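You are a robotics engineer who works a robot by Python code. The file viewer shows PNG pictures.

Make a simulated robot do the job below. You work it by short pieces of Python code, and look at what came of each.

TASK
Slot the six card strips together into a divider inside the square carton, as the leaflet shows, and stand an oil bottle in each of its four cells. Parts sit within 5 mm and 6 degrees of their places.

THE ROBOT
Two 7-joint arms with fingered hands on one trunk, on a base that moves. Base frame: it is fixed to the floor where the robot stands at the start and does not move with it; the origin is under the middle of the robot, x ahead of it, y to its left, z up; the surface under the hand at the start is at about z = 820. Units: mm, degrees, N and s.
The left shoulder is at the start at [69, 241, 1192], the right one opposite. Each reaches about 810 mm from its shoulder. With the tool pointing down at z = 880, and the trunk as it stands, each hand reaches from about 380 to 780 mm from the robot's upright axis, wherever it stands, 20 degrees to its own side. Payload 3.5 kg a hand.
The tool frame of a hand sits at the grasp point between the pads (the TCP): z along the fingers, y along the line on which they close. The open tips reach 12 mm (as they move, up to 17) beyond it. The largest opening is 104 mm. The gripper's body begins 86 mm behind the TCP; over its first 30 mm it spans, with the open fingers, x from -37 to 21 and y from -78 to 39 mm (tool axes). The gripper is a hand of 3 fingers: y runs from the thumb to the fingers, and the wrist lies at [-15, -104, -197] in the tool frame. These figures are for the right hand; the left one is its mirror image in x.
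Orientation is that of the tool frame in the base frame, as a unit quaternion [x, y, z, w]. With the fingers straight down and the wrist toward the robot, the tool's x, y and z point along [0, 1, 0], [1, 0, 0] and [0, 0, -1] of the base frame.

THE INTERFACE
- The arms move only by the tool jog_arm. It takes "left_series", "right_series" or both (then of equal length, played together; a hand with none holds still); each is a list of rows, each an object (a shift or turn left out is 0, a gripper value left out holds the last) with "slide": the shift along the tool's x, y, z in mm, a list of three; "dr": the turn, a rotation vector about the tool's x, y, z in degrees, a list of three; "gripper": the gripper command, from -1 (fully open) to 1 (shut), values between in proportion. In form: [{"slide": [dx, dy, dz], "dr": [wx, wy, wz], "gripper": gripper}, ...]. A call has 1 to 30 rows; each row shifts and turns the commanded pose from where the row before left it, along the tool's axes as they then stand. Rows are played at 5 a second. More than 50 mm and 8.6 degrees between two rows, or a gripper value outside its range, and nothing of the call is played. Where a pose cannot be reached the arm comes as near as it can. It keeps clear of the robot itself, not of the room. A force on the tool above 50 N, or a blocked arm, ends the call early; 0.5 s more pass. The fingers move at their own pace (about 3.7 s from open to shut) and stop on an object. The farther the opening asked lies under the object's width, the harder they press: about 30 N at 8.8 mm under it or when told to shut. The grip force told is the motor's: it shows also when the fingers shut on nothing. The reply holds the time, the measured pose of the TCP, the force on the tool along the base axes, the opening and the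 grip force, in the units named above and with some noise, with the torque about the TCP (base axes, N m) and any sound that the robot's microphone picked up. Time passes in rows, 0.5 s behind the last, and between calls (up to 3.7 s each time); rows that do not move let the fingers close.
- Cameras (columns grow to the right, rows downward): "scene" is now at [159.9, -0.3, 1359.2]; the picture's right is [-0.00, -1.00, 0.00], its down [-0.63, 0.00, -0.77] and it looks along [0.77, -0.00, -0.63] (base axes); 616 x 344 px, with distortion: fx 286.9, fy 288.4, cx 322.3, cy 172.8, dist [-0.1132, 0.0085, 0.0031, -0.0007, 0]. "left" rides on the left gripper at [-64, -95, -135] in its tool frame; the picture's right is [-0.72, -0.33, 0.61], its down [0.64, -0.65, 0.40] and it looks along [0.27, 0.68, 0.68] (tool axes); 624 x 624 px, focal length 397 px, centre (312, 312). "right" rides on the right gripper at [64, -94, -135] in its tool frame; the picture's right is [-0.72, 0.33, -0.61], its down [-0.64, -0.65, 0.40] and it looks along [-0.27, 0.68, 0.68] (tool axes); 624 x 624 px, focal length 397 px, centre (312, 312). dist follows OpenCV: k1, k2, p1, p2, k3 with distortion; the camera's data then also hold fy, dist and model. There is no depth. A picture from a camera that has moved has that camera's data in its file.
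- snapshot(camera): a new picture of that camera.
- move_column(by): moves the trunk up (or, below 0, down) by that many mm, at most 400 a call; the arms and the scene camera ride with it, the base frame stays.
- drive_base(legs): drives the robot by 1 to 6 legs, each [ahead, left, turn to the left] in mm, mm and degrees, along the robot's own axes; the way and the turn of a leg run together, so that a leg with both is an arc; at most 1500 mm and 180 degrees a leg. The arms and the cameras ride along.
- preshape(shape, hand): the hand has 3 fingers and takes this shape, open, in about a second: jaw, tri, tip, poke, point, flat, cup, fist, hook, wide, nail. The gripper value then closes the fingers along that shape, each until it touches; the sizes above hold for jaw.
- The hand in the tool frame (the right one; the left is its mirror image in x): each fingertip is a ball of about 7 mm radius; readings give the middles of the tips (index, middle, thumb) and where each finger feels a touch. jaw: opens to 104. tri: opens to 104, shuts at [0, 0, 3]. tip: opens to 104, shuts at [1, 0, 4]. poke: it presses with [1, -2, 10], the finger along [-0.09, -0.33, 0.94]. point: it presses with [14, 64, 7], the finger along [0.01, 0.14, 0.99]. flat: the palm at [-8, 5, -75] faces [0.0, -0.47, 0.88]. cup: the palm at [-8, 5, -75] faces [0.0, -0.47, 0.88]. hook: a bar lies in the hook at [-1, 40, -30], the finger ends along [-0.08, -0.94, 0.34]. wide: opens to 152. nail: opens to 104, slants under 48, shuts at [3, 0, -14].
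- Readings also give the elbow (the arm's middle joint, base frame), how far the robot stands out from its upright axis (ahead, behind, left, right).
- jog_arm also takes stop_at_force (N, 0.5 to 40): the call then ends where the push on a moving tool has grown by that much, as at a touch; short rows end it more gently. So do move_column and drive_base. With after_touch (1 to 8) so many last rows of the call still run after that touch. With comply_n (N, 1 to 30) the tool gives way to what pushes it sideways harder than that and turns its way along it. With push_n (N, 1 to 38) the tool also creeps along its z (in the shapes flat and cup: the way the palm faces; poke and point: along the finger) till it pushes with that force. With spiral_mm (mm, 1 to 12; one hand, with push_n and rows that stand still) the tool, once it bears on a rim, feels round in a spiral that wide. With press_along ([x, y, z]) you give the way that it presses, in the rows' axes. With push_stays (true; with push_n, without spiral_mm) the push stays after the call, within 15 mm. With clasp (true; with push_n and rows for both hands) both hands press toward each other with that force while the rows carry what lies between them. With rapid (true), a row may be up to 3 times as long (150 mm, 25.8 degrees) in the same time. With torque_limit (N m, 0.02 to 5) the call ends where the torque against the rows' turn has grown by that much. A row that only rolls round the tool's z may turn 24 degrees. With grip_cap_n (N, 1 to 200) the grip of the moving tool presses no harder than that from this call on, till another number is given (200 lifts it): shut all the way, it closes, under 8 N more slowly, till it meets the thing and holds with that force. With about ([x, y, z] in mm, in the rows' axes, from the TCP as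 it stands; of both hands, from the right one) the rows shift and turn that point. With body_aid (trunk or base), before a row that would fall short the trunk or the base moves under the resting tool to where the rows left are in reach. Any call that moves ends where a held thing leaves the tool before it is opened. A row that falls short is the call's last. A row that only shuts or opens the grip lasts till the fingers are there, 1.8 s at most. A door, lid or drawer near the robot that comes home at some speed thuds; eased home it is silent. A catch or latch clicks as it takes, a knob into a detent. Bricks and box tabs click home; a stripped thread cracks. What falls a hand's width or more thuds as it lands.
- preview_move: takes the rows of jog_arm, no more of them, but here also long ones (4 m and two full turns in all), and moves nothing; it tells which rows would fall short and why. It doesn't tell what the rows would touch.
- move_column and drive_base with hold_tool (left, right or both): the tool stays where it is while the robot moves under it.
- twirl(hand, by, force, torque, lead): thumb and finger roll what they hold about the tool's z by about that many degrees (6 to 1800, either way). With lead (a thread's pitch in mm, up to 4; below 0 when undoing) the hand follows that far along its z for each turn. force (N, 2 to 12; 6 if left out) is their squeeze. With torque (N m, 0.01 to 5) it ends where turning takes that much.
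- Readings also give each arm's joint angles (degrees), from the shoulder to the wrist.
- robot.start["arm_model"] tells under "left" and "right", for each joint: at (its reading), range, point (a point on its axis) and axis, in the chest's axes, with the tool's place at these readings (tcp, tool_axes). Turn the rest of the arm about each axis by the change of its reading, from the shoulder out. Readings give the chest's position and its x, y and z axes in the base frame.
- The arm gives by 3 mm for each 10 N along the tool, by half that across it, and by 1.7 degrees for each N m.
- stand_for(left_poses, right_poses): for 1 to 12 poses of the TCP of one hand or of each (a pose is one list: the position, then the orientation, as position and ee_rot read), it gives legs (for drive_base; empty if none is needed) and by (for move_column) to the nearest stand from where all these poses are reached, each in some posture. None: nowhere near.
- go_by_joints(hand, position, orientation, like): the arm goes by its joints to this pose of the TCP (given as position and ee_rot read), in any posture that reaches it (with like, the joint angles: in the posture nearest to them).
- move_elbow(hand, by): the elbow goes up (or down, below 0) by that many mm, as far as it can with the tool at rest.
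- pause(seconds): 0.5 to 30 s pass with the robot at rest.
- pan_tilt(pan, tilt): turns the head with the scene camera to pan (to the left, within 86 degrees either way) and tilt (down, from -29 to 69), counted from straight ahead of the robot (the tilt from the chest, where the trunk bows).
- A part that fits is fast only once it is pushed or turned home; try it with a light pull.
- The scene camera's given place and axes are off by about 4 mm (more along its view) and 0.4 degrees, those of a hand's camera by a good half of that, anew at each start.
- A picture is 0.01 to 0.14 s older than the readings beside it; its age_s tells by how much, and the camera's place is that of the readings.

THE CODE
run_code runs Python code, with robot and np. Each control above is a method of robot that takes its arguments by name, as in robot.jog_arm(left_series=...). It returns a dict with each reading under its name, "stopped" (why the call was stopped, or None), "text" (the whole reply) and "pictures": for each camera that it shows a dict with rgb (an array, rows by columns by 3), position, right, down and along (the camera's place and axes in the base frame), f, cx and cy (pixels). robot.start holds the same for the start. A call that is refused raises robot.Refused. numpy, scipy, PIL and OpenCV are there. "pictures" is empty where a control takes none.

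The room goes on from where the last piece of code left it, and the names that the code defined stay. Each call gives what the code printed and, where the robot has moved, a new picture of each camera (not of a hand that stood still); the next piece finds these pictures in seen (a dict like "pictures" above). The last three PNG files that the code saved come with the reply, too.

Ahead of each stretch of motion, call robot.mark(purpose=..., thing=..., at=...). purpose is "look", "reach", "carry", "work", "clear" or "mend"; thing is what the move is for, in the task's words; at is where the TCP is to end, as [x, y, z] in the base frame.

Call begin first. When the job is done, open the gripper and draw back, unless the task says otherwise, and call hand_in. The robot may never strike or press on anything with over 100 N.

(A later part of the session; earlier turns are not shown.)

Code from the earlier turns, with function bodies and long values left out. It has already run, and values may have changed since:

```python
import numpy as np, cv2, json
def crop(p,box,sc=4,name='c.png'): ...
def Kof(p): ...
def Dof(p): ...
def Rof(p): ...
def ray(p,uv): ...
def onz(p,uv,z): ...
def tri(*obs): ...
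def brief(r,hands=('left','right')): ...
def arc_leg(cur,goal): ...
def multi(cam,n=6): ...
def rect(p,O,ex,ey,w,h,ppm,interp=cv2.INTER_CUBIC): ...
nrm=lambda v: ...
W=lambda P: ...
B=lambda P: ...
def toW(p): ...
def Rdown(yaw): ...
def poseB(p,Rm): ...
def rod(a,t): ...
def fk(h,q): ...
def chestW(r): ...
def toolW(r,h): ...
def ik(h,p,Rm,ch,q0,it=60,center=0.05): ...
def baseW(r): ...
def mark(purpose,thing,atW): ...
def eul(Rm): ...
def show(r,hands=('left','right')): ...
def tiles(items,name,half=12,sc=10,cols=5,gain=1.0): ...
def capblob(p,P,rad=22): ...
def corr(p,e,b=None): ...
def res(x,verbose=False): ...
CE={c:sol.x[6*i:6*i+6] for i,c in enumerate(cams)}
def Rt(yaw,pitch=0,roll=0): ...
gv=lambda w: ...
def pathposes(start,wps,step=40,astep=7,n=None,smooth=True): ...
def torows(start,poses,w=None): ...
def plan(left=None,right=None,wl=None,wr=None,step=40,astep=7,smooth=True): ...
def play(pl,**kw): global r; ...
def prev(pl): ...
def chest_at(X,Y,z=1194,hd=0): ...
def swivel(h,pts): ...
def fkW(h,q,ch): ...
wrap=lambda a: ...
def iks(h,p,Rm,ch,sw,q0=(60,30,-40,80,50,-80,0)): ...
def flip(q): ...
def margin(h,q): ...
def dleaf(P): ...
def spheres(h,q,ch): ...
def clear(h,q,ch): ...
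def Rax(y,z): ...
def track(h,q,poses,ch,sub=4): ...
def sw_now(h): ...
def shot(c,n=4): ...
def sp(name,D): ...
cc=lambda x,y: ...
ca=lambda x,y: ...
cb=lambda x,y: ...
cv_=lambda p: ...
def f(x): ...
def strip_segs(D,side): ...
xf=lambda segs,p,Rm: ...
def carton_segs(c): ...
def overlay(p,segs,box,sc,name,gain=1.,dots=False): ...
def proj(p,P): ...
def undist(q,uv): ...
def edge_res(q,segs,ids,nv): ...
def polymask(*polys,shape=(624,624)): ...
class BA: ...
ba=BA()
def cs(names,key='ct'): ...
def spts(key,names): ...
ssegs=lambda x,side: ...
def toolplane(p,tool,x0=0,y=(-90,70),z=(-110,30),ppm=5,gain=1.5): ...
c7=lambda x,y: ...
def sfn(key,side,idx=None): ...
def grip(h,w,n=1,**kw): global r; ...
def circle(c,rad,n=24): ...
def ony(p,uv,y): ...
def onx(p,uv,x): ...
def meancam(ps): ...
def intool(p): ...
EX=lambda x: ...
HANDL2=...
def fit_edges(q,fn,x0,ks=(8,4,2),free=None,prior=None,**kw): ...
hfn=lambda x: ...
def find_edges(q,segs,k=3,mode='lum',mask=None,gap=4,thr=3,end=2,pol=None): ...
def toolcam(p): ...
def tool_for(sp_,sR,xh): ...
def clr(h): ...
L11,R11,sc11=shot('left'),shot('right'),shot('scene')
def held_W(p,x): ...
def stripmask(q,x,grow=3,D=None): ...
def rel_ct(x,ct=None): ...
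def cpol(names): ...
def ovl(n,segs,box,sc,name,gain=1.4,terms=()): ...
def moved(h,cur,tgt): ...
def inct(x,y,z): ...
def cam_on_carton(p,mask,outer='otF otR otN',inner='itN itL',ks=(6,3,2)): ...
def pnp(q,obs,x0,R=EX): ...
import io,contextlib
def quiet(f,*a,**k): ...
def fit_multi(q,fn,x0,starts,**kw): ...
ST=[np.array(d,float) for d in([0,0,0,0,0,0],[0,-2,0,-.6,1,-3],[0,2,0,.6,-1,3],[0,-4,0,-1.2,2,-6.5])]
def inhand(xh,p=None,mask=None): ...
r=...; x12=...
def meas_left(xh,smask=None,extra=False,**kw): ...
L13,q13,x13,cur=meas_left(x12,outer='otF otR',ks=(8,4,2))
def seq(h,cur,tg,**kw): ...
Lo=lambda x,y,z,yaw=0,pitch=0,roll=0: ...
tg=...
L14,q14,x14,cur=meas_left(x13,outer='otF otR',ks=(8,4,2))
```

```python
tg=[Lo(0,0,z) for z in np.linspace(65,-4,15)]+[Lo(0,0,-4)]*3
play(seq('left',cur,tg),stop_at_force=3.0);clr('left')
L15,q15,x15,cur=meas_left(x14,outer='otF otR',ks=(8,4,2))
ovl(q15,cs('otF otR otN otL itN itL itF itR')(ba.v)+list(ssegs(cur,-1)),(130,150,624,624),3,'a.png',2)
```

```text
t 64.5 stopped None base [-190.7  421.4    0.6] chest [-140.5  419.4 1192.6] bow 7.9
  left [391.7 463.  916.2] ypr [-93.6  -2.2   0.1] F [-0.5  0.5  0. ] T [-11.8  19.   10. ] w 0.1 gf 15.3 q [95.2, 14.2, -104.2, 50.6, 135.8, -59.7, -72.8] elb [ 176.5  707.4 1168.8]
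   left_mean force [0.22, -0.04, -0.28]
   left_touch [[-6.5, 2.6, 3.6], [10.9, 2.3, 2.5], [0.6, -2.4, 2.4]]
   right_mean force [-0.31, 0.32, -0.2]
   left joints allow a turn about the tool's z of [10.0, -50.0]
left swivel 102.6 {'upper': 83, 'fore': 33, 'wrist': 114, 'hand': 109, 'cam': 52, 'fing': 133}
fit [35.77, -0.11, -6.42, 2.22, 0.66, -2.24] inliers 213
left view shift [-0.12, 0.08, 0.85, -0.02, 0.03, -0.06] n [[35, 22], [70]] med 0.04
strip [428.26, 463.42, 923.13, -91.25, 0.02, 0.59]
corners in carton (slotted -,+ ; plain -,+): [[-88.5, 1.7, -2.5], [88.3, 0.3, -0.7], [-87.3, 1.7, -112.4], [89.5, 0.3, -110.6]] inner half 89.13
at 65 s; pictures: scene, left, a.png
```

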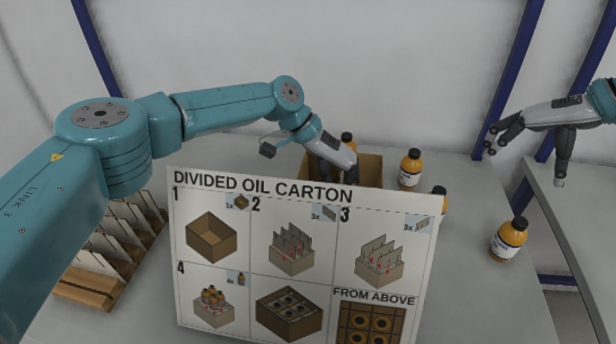

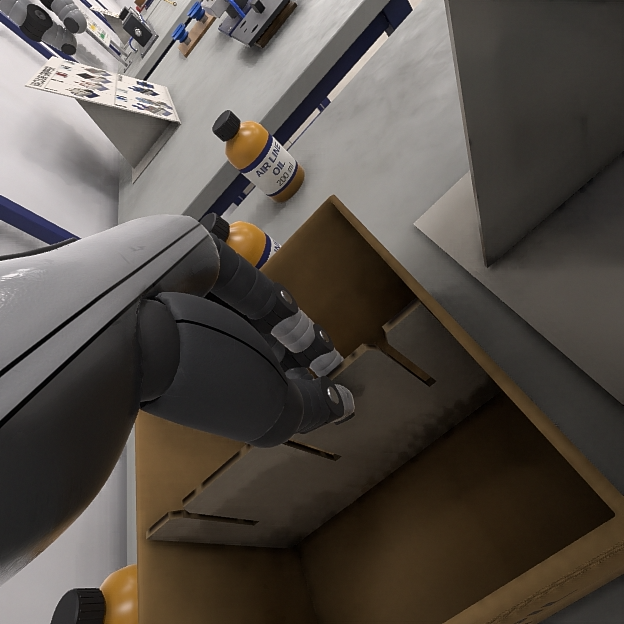

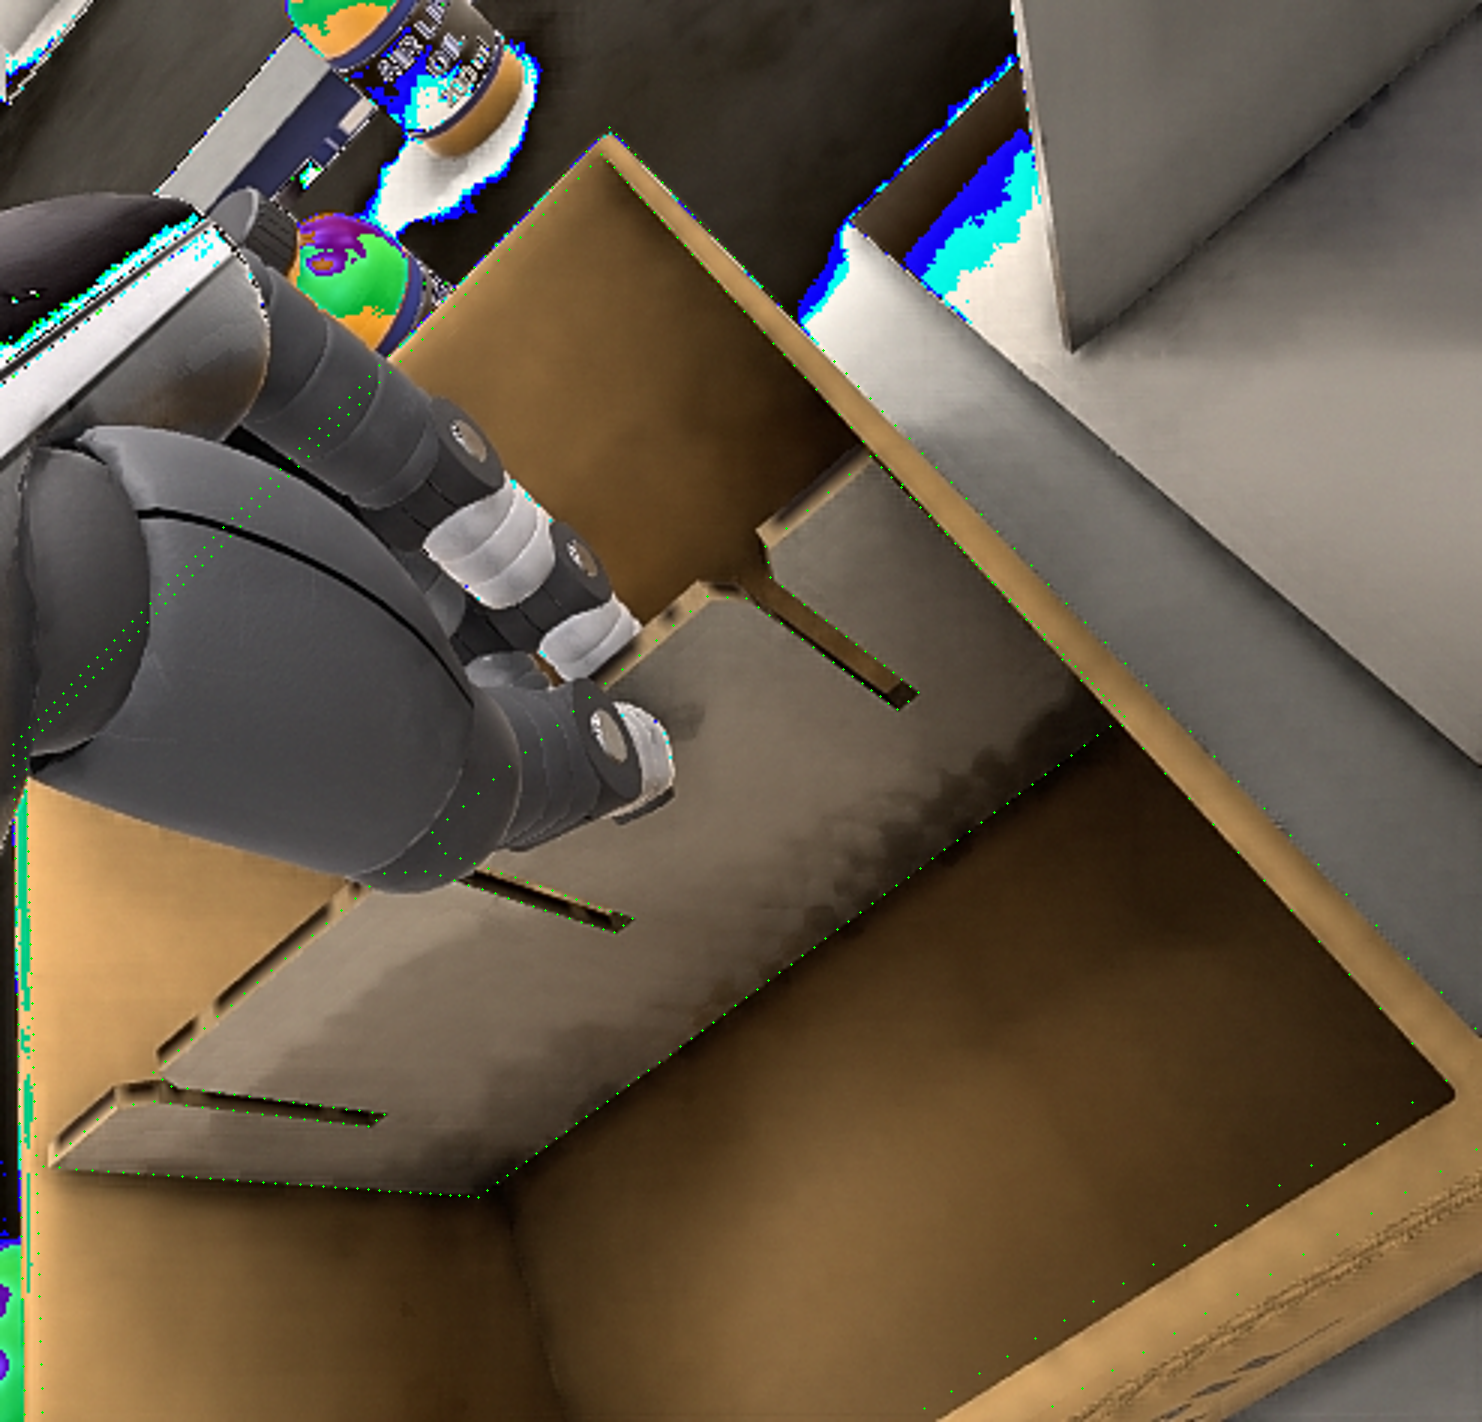

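```python
L15,q15,x15,cur=meas_left(x14,outer='otF otR',ks=(16,8,4,2))
R15=shot('right');sc15=shot('scene')
ovl(q15,cs('otF otR otN otL itN itL itF itR')(ba.v)+list(ssegs(cur,-1)),(130,150,624,624),3,'a.png',1.6)
ovl(corr(R15,CE['right']+ba.v['vR11'],ba.v['st2']),cs('otF otR otN otL obR obN ovNL ovFR')(ba.v)+list(ssegs(cur,1)),(130,0,450,320),4,'b.png')
print(toolcam(L15)[0],L15['tool'][0])
```

```text
fit [35.77, -0.12, -6.42, 2.22, 0.66, -2.24] inliers 214
left view shift [-0.01, -0.91, 2.13, -0.17, -0.03, 0.11] n [[35, 22], [72, 49]] med 0.05
strip [428.28, 462.18, 922.8, -91.24, 0.12, 0.8]
corners in carton (slotted -,+ ; plain -,+): [[-88.4, 0.5, -3.2], [88.3, -1.0, -0.7], [-86.9, 0.7, -113.1], [89.9, -0.8, -110.6]] inner half 89.13
[391.4 465.4 917.3] [391.7 463.  916.2]
at 65 s; pictures: a.png, b.png
```

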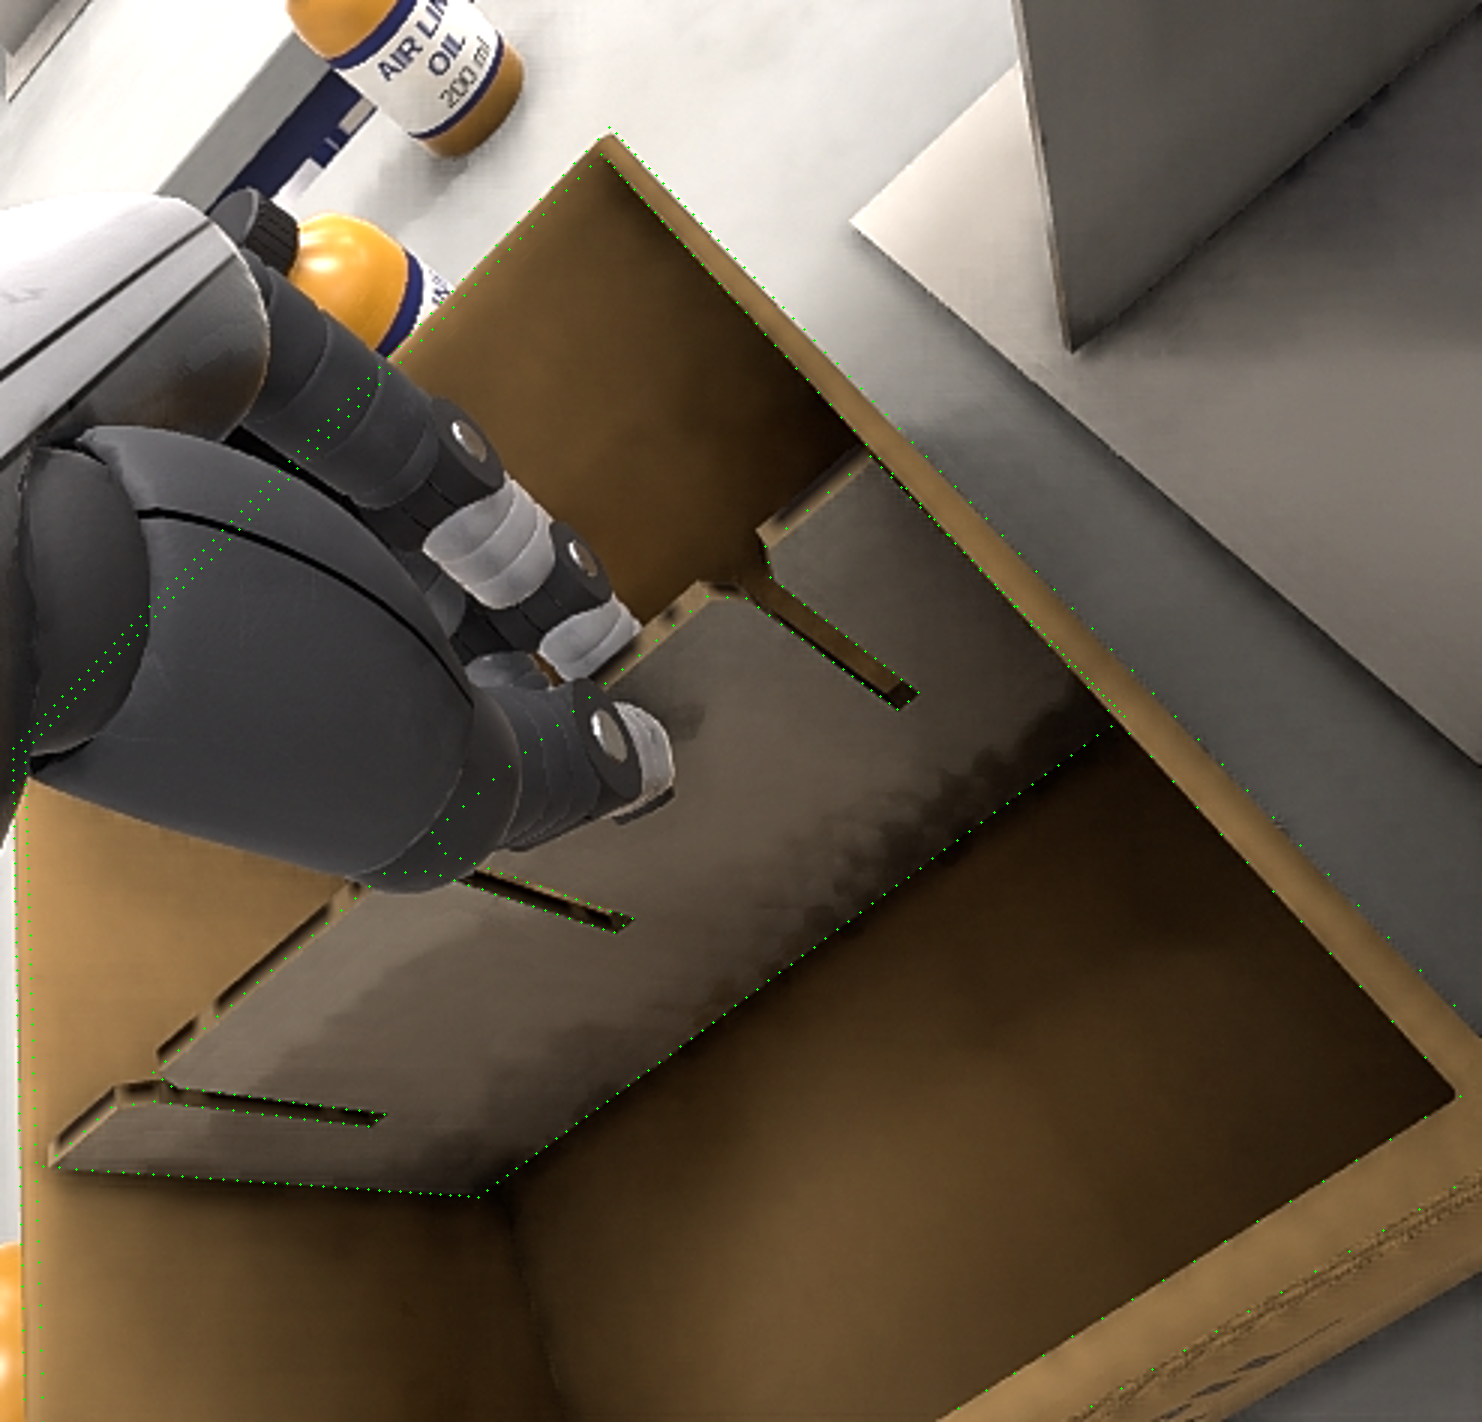

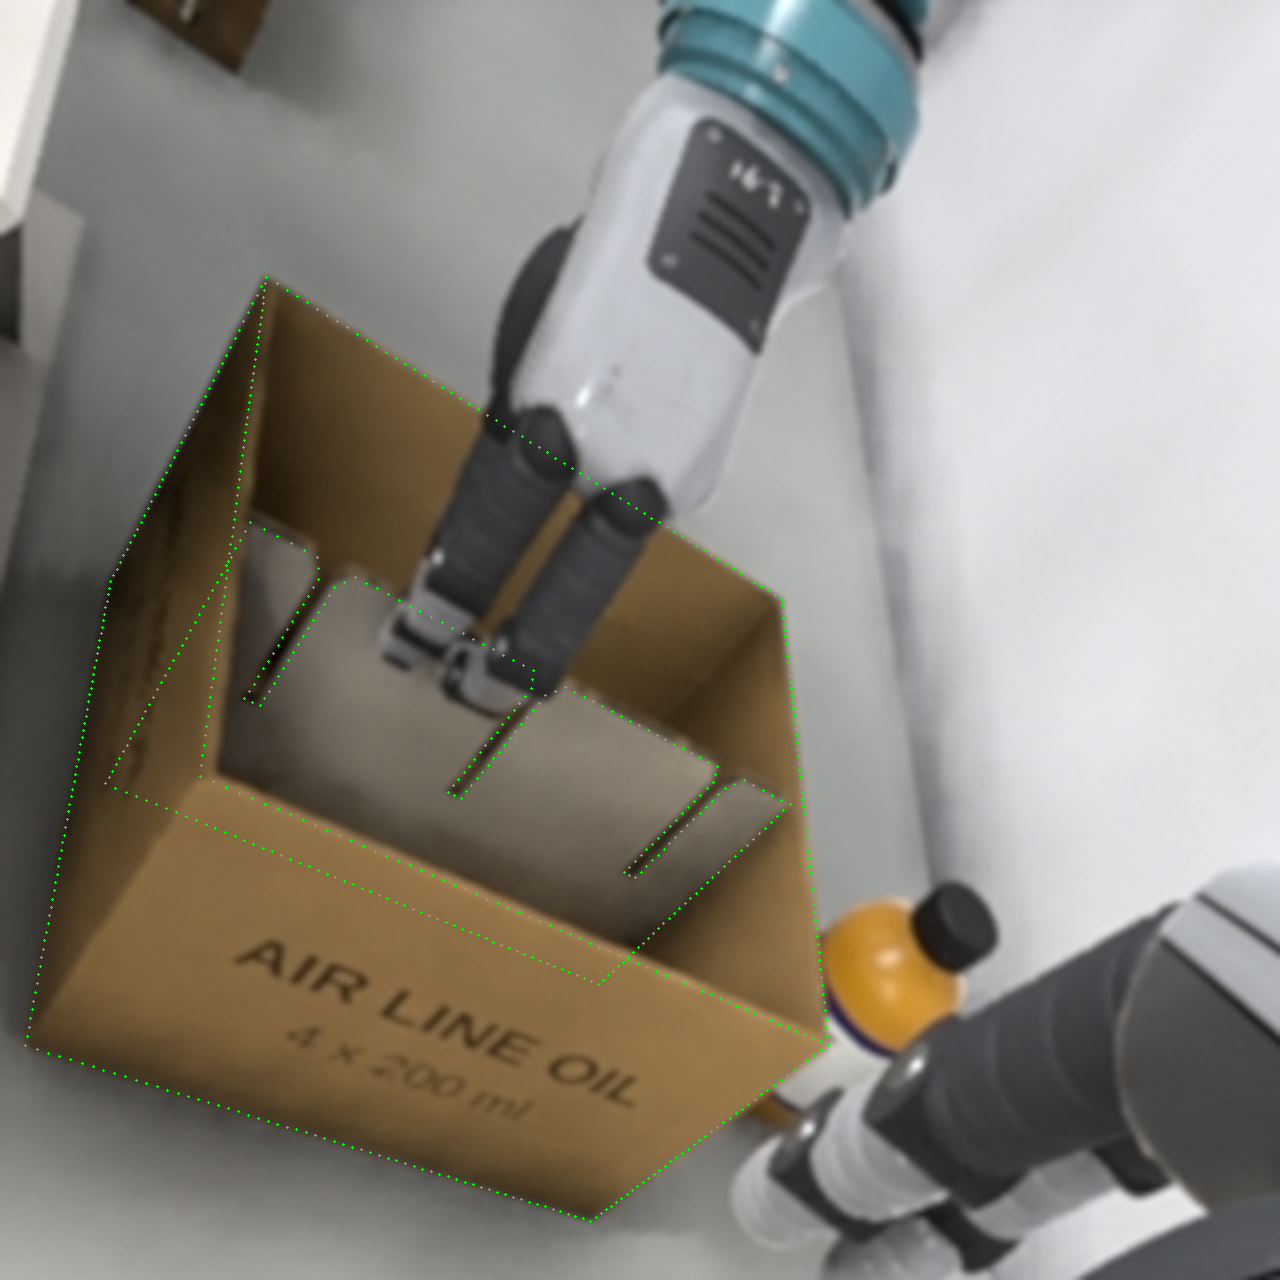

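```python
def rel(h,ds,**kw):
    P,Rm=toolW(r,h);return {h+'_series':[dict(slide=[float(x) for x in np.array(d,float)@Rm],**kw) for d in ds]}
play(rel('left',[[0,0,-2]]*2+[[0,0,-1]]*8),stop_at_force=2.5);clr('left')
KS=(16,8,4,2)
L16,q16,x16,cur=meas_left(x15,outer='otF otR',ks=KS)
```

```text
t 66.5 stopped stopped in row 8 (left hand): the force on the tool changed by as much as was asked; the commanded pose now lies on the row's line, as far along as the tool got base [-190.7  421.4    0.6] chest [-140.6  419.4 1192.5] bow 7.9
  left [392.5 462.5 910.3] ypr [-93.6  -2.2   0.1] F [1.2 0.3 1. ] T [  5.2   8.5 -20. ] w 0.1 gf 14.4 q [94.3, 13.8, -103.9, 49.9, 135.4, -59.6, -73.3] elb [ 174.8  708.6 1164.2]
   left_touch [[-6.3, 3.0, 4.3], [11.1, 2.3, 2.2], [0.4, -1.6, 3.0]]
   left joints allow a turn about the tool's z of [10.0, -50.0]
   stopped in row 8 (left hand) the force on the tool changed by as much as was asked; the commanded pose now lies on the row's line, as far along as the tool got
left swivel 102.2 {'upper': 79, 'fore': 28, 'wrist': 112, 'hand': 110, 'cam': 53, 'fing': 135}
fit [35.93, -0.08, -6.11, 2.19, -0.09, -2.05] inliers 183
left view shift [0.38, -0.31, 0.84, -0.15, 0.04, 0.11] n [[31, 23], [74, 49]] med 0.05
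strip [428.67, 461.3, 915.87, -91.46, 0.05, 0.09]
corners in carton (slotted -,+ ; plain -,+): [[-88.0, -0.1, -9.0], [88.8, -2.2, -8.7], [-87.9, 0.0, -118.9], [88.9, -2.1, -118.6]] inner half 89.13
at 67 s; pictures: scene, left
```

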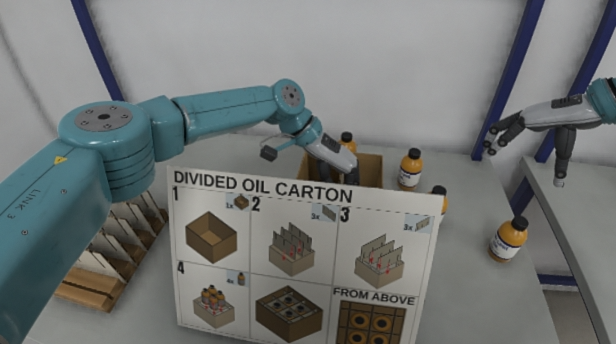

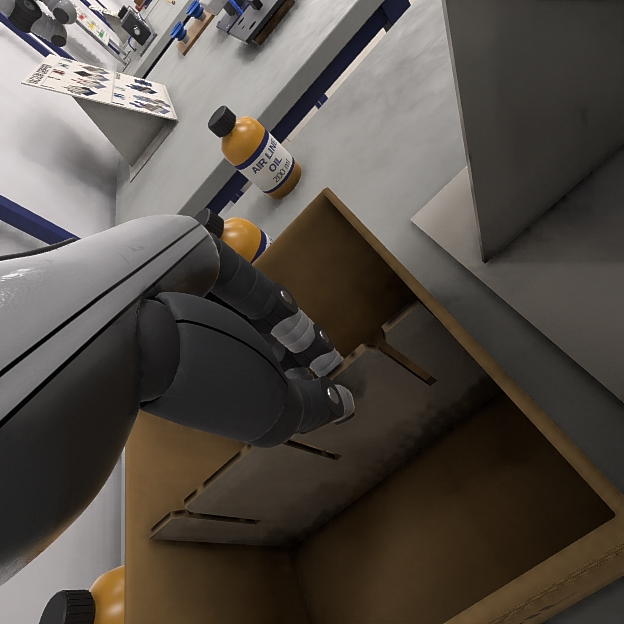

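```python
mark("work","first card strip: press home and try",toolW(r,'left')[0])
play(rel('left',[[0,0,-1]]*2+[[0,0,0]]*3))
play(rel('left',[[0,0,1.5]]*3+[[0,0,0]]*3))
L17,q17,x17,cur=meas_left(x16,outer='otF otR',ks=KS)
```

```text
t 67.6 stopped None base [-190.7  421.4    0.6] chest [-140.6  419.4 1192.6] bow 7.9
  left [392.2 462.6 910. ] ypr [-93.6  -2.3   0.2] F [ 2.7 -0.6  2.6] T [ 11.8 -19.   40. ] w 0.1 gf 14.9 q [94.3, 14.0, -103.8, 50.3, 135.2, -59.2, -73.1] elb [ 173.8  710.2 1165.4]
   left_mean force [0.59, -1.08, 3.81]
   left_touch [[-6.9, 3.1, 3.6], [11.2, 2.3, 3.6], [1.5, -1.8, 2.2]]
   right_mean force [0.06, -0.45, 0.01]
   left joints allow a turn about the tool's z of [10.0, -50.0]
t 68.9 stopped None base [-190.7  421.4    0.6] chest [-140.5  419.4 1192.6] bow 7.9
  left [391.  461.8 911.2] ypr [-93.6  -2.2   0.1] F [-0.1  0.2 -0.1] T [-19.  -11.8 -10. ] w 0.1 gf 15.2 q [94.5, 14.1, -103.7, 50.4, 135.1, -59.6, -72.9] elb [ 177.3  709.5 1164.6]
   left_mean force [0.21, 0.15, 0.05]
   left_touch [[-6.0, 3.1, 3.2], [11.1, 1.5, 2.3], [0.4, -2.9, 2.4]]
   right_mean force [0.33, 0.1, -0.16]
   left joints allow a turn about the tool's z of [10.0, -50.0]
fit [35.77, 0.79, -6.1, 2.1, 0.27, -0.94] inliers 206
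left view shift [-0.45, -0.59, 1.54, -0.06, 0.0, 0.05] n [[32, 23], [73, 49]] med 0.05
strip [428.13, 460.88, 918.06, -92.53, -0.0, 0.45]
corners in carton (slotted -,+ ; plain -,+): [[-88.5, 1.1, -7.4], [88.2, -4.3, -6.0], [-87.7, 1.1, -117.3], [89.1, -4.3, -115.9]] inner half 89.13
at 69 s; pictures: scene
```

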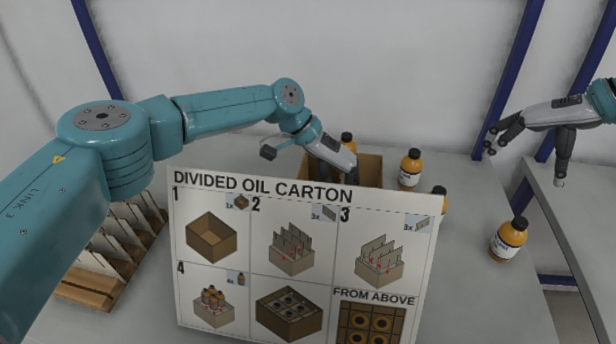

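```python
tg=[Lo(0,.2,-6.5),Lo(0,.2,-8),Lo(0,.2,-10),Lo(0,.2,-12),Lo(0,.2,-13.5)]+[Lo(0,.2,-13.5)]*3
play(seq('left',cur,tg))
L18,q18,x18,cur=meas_left(x17,outer='otF otR',ks=KS)
```

```text
t 70.8 stopped None base [-190.7  421.4    0.6] chest [-141.   419.3 1192.6] bow 7.9
  left [392.3 462.9 909.1] ypr [-91.6  -2.4   0. ] F [-0.5  0.5  7.4] T [ -7.2 -30.8 -10. ] w 0.1 gf 15.1 q [94.2, 14.8, -103.7, 51.6, 134.6, -57.8, -71.0] elb [ 175.5  713.1 1163.4]
   left_mean force [-0.1, 0.26, 6.53]
   left_touch [[-6.5, 2.7, 3.8], [10.9, 2.1, 3.2], [-0.4, -2.2, 3.0]]
   right_mean force [-0.06, 0.15, 0.47]
   left joints allow a turn about the tool's z of [10.0, -40.0]
fit [35.74, 0.78, -6.82, 2.27, -0.02, -0.8] inliers 166
left view shift [-0.47, -0.29, 1.82, -0.04, 0.0, 0.06] n [[28, 24], [75, 46]] med 0.05
strip [428.24, 462.26, 915.77, -90.81, -0.14, 0.08]
corners in carton (slotted -,+ ; plain -,+): [[-88.5, -0.1, -9.1], [88.3, -0.2, -8.9], [-88.3, -0.4, -119.0], [88.5, -0.5, -118.8]] inner half 89.13
at 71 s; pictures: scene
```

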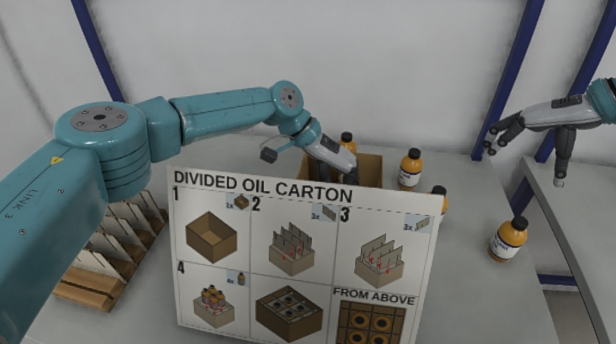

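```python
mark("clear","first card strip",toolW(r,'left')[0]+[0,0,60])
pl=rel('left',[[0,0,1.5],[0,0,0]]);pl['left_series']+=[{'gripper':gv(10)},{},{}]
play(pl);print(r['left_fingertips'])
HANDL3=[(0,250),(150,205),(215,215),(305,280),(352,345),(350,380),(372,398),(368,438),(280,470),(245,470),(135,420),(100,490),(0,600)]
L19,q19,x19,cur=meas_left(x18,smask=polymask(HANDL3),extra=polymask(HANDL3),outer='otF otR',ks=KS)
```

```text
t 72.7 stopped None base [-190.7  421.4    0.6] chest [-140.5  419.4 1192.6] bow 7.9
  left [391.8 463.4 907.1] ypr [-91.8  -2.3  -0.1] F [ 0.  -1.1 -1. ] T [  0.   0. -20.] w 7.5 gf 0.0 q [94.1, 14.7, -103.8, 51.5, 134.5, -57.9, -71.0] elb [ 173.1  713.8 1161.2]
   left_mean force [-0.11, 0.19, 1.5]
   right_mean force [-0.16, 0.19, 0.22]
   left joints allow a turn about the tool's z of [10.0, -40.0]
[[-6.0, 12.2, 3.9], [10.5, 12.4, 3.7], [1.0, -12.9, 4.3]]
fit [35.61, -2.86, -9.19, 0.16, 0.09, -0.84] inliers 156
left view shift [-0.58, 0.09, 1.9, -0.08, -0.05, 0.04] n [[26, 24], [76, 47]] med 0.06
strip [428.25, 466.09, 916.0, -90.8, -2.03, 0.04]
corners in carton (slotted -,+ ; plain -,+): [[-88.5, 3.7, -8.8], [88.3, 3.6, -8.7], [-88.4, -0.2, -118.7], [88.4, -0.3, -118.5]] inner half 89.13
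at 73 s; pictures: scene, left
```

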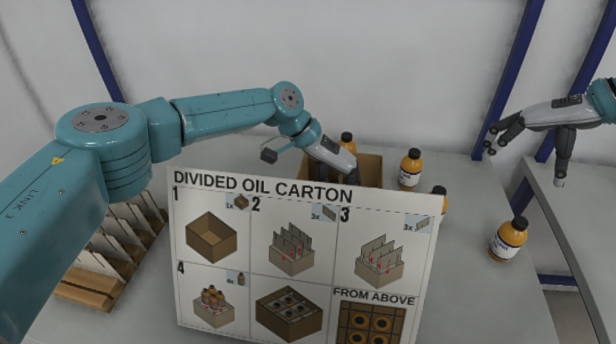

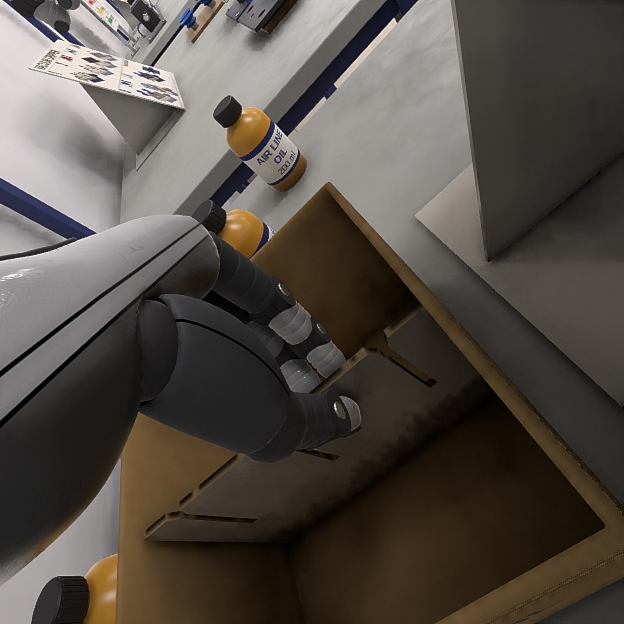

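```python
M3=dict(smask=polymask(HANDL3),extra=polymask(HANDL3),outer='otF otR',ks=KS)
r=robot.pause(seconds=0.5);show(r,['left']);print(r['left_fingertips'])
L19,q19,x19,cur=meas_left(x19,**M3)
```

```text
t 73.2 stopped None base [-190.7  421.4    0.6] chest [-140.5  419.4 1192.6] bow 7.9
  left [391.8 463.4 907.1] ypr [-91.8  -2.3  -0.1] F [ 0.3 -0.4  0.8] T [-8.5  5.2  0. ] w 7.5 gf 0.1 q [94.1, 14.7, -103.8, 51.5, 134.5, -57.9, -71.0] elb [ 173.1  713.8 1161.2]
   left_mean force [0.15, -0.03, -0.23]
   right_mean force [-0.14, 0.0, 0.1]
[[-6.0, 12.2, 3.9], [10.5, 12.4, 3.7], [1.0, -12.9, 4.3]]
fit [35.6, -3.13, -9.14, 0.03, 0.06, -0.84] inliers 164
left view shift [-0.55, 0.11, 1.94, -0.07, -0.05, 0.04] n [[26, 24], [76, 47]] med 0.06
strip [428.25, 466.33, 916.0, -90.8, -2.16, 0.02]
corners in carton (slotted -,+ ; plain -,+): [[-88.5, 3.9, -8.8], [88.3, 3.9, -8.7], [-88.5, -0.2, -118.6], [88.3, -0.3, -118.5]] inner half 89.13
at 73 s; pictures: scene
```

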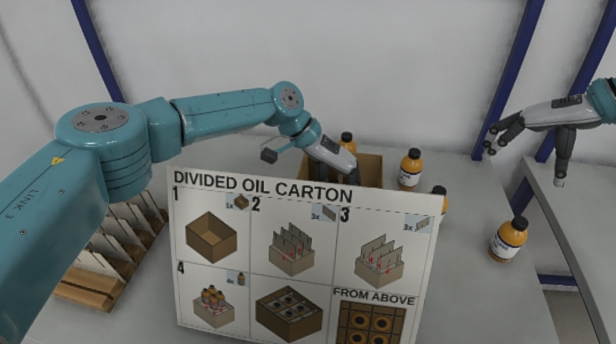

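```python
mark("mend","first card strip: nudge upright",toolW(r,'left')[0]+[0,-2,0])
play(rel('left',[[0,-.5,0]]*4+[[0,0,0]]*3))
L19,q19,x19,cur=meas_left(x19+[0,1,0,1,0,0],**M3)
```

```text
t 74.7 stopped None base [-190.7  421.4    0.6] chest [-140.5  419.4 1192.6] bow 7.9
  left [391.7 461.7 906.5] ypr [-91.8  -2.3  -0.1] F [ 0.1 -0.4  0.6] T [-17.   10.5 -30. ] w 7.5 gf 0.2 q [94.1, 14.5, -103.7, 51.3, 134.5, -57.9, -71.0] elb [ 174.9  709.8 1164.4]
   left_mean force [0.17, -0.12, -0.12]
   right_mean force [-0.03, 0.0, -0.2]
   left joints allow a turn about the tool's z of [20.0, -40.0]
fit [35.48, -2.04, -9.17, 1.15, 0.01, -0.82] inliers 162
left view shift [-0.22, 0.33, 1.67, -0.06, -0.07, 0.1] n [[28, 24], [44, 46]] med 0.08
strip [428.29, 464.34, 916.05, -90.77, -1.08, -0.07]
corners in carton (slotted -,+ ; plain -,+): [[-88.5, 1.9, -8.6], [88.3, 1.9, -8.8], [-88.6, -0.2, -118.5], [88.2, -0.2, -118.7]] inner half 89.13
at 75 s; pictures: scene
```

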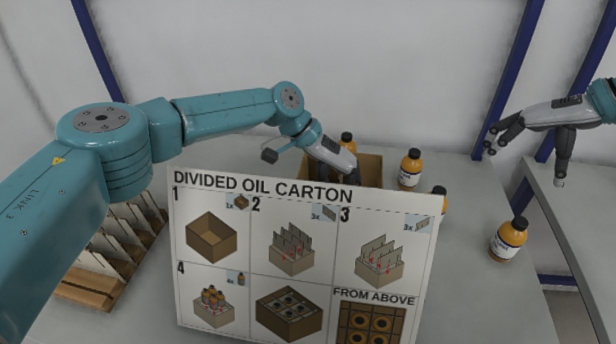

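```python
for t in(0.7,1.5):
    r=robot.pause(seconds=t)
    L19,q19,x19,cur=meas_left(x19,**M3)
```

```text
fit [35.52, 0.51, -8.81, 2.36, 0.12, -0.89] inliers 169
left view shift [-0.26, 0.33, 1.65, -0.09, -0.08, 0.06] n [[26, 24], [47, 46]] med 0.12
strip [428.36, 461.87, 915.8, -90.64, 0.14, 0.03]
corners in carton (slotted -,+ ; plain -,+): [[-88.4, -0.8, -9.0], [88.4, -0.3, -8.9], [-88.3, -0.5, -118.9], [88.5, -0.1, -118.8]] inner half 89.13
fit [35.51, 0.53, -8.82, 2.37, 0.13, -0.89] inliers 162
left view shift [-0.3, 0.31, 1.6, -0.05, -0.03, 0.15] n [[26, 24], [76, 45]] med 0.06
strip [428.21, 461.75, 915.86, -90.75, 0.18, 0.07]
corners in carton (slotted -,+ ; plain -,+): [[-88.5, -0.7, -9.0], [88.3, -0.6, -8.8], [-88.4, -0.4, -118.9], [88.4, -0.3, -118.7]] inner half 89.13
at 77 s; pictures: scene
```

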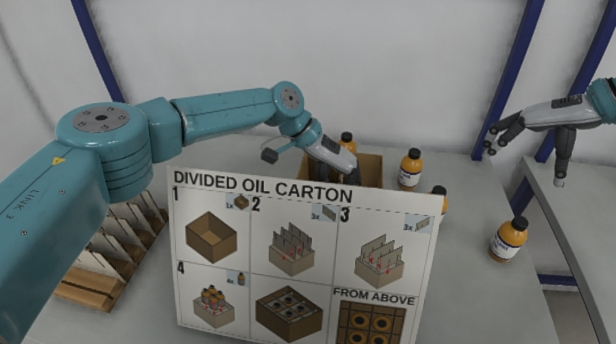

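```python
LM=cur.copy()
# rack strips from the earlier close view
RS=[]
for i in range(1,6):
    q=ba.cam('L5');fn=lambda x:xf(strip_segs(ba.v['sd'],-1),x[:3],Rt(*x[3:]))[1:-2]
    def msk(P,u):return P[2]<885
    x0=ba.v['s1'].copy();x0[0]+=40*i;x0[1]-=.25*i
    RS.append(fit_edges(q,fn,x0,ks=(3,2,2),prior=np.array([5,5,.3,.5,.1,.05]),mode='blue',mask=msk,pol='face'))
print(ba.v['s1'])
p,Rm=toolW(r,'left')
pl=rel('left',[[0,0,0],[0,0,0],[0,0,3],[0,0,6],[0,0,10],[0,0,16],[0,0,24],[0,0,30],[0,0,30]],gripper=gv(14))
st=(p+[0,0,119],Rm);g2=np.array([RS[0][0],RS[0][1]-33.5,945])
ps=pathposes(st,[([392,560,1075],Rt(-90)),([385,760,1080],Rt(-75)),([300,880,1050],Rt(-35)),(g2+[0,0,45],Rt(-.3)),(g2,Rt(-.3))],step=45,astep=8)
print(len(ps),[min(clear('left',q,chestW(r)).values()) for q in track('left',r['left_joint angles'],[st]+ps,chestW(r))])
```

```text
fit [170.76, 961.48, 923.37, -0.36, -0.1, 0.05] n 36 med 0.22
fit [210.56, 960.84, 923.37, -0.42, -0.1, 0.05] n 35 med 0.16
fit [250.57, 960.43, 923.37, -0.4, -0.1, 0.05] n 32 med 0.13
fit [290.63, 960.18, 923.37, -0.28, -0.1, 0.05] n 39 med 0.15
fit [330.38, 959.98, 923.37, -0.41, -0.1, 0.05] n 41 med 0.11
[129.7 961.2 923.4  -0.5  -0.1   0.1]
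19 [95, 103, 113, 112, 111, 108, 105, 103, 104, 100, 99, 105, 117, 129, 135, 142, 156, 169, 176, 173]
at 77 s; pictures: none, as the robot has not moved
```

```python
play(pl)
L20=shot('left')
mark("reach","second card strip",[170.3,927.5,920])
g2=np.array([170.3,927.5,945])
play(plan(left=[([392,560,1075],Rt(-90)),([385,760,1080],Rt(-75)),([300,880,1050],Rt(-35)),(g2+[0,0,45],Rt(-.3)),(g2,Rt(-.3))],step=45,astep=8));clr('left')
L21=shot('left');R21=shot('right');sc21=shot('scene')
ovl(cv_(L21),ssegs(RS[0],-1),(130,240,560,580),3,'a.png',1.2)
crop(sc11,(305,90,375,160),14,'b.png');crop(R11,(280,0,400,110),9,'c.png')
```

```text
t 79.5 stopped None base [-190.7  421.4    0.6] chest [-140.5  419.4 1192.7] bow 7.9
  left [ 391.4  461.6 1027.4] ypr [-91.6  -2.3  -0.1] F [-0.8 -0.3 -0.5] T [-13.8  -3.3 -10. ] w 14.2 gf 0.0 q [106.0, 16.2, -101.1, 54.9, 135.6, -66.1, -62.5] elb [ 170.6  719.5 1227.9]
   left joints allow a turn about the tool's z of [20.0, -170.0]
t 83.8 stopped None base [-190.7  421.4    0.6] chest [-140.7  419.4 1192.9] bow 7.9
  left [169.6 928.7 946.2] ypr [-0.4  0.2  0.3] F [-0.1  0.2  0.2] T [ 34.1 -21.   10. ] w 14.2 gf 0.0 q [125.1, 115.4, -116.9, 119.1, 75.0, -57.1, 6.3] elb [-209.6  943.4 1129.8]
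   left joints allow a turn about the tool's z of [180.0, -150.0]
left swivel 81.7 {'upper': 343, 'fore': 254, 'wrist': 247, 'hand': 173, 'cam': 197, 'fing': 182}
at 84 s; pictures: scene, left, a.png, b.png, c.png
```

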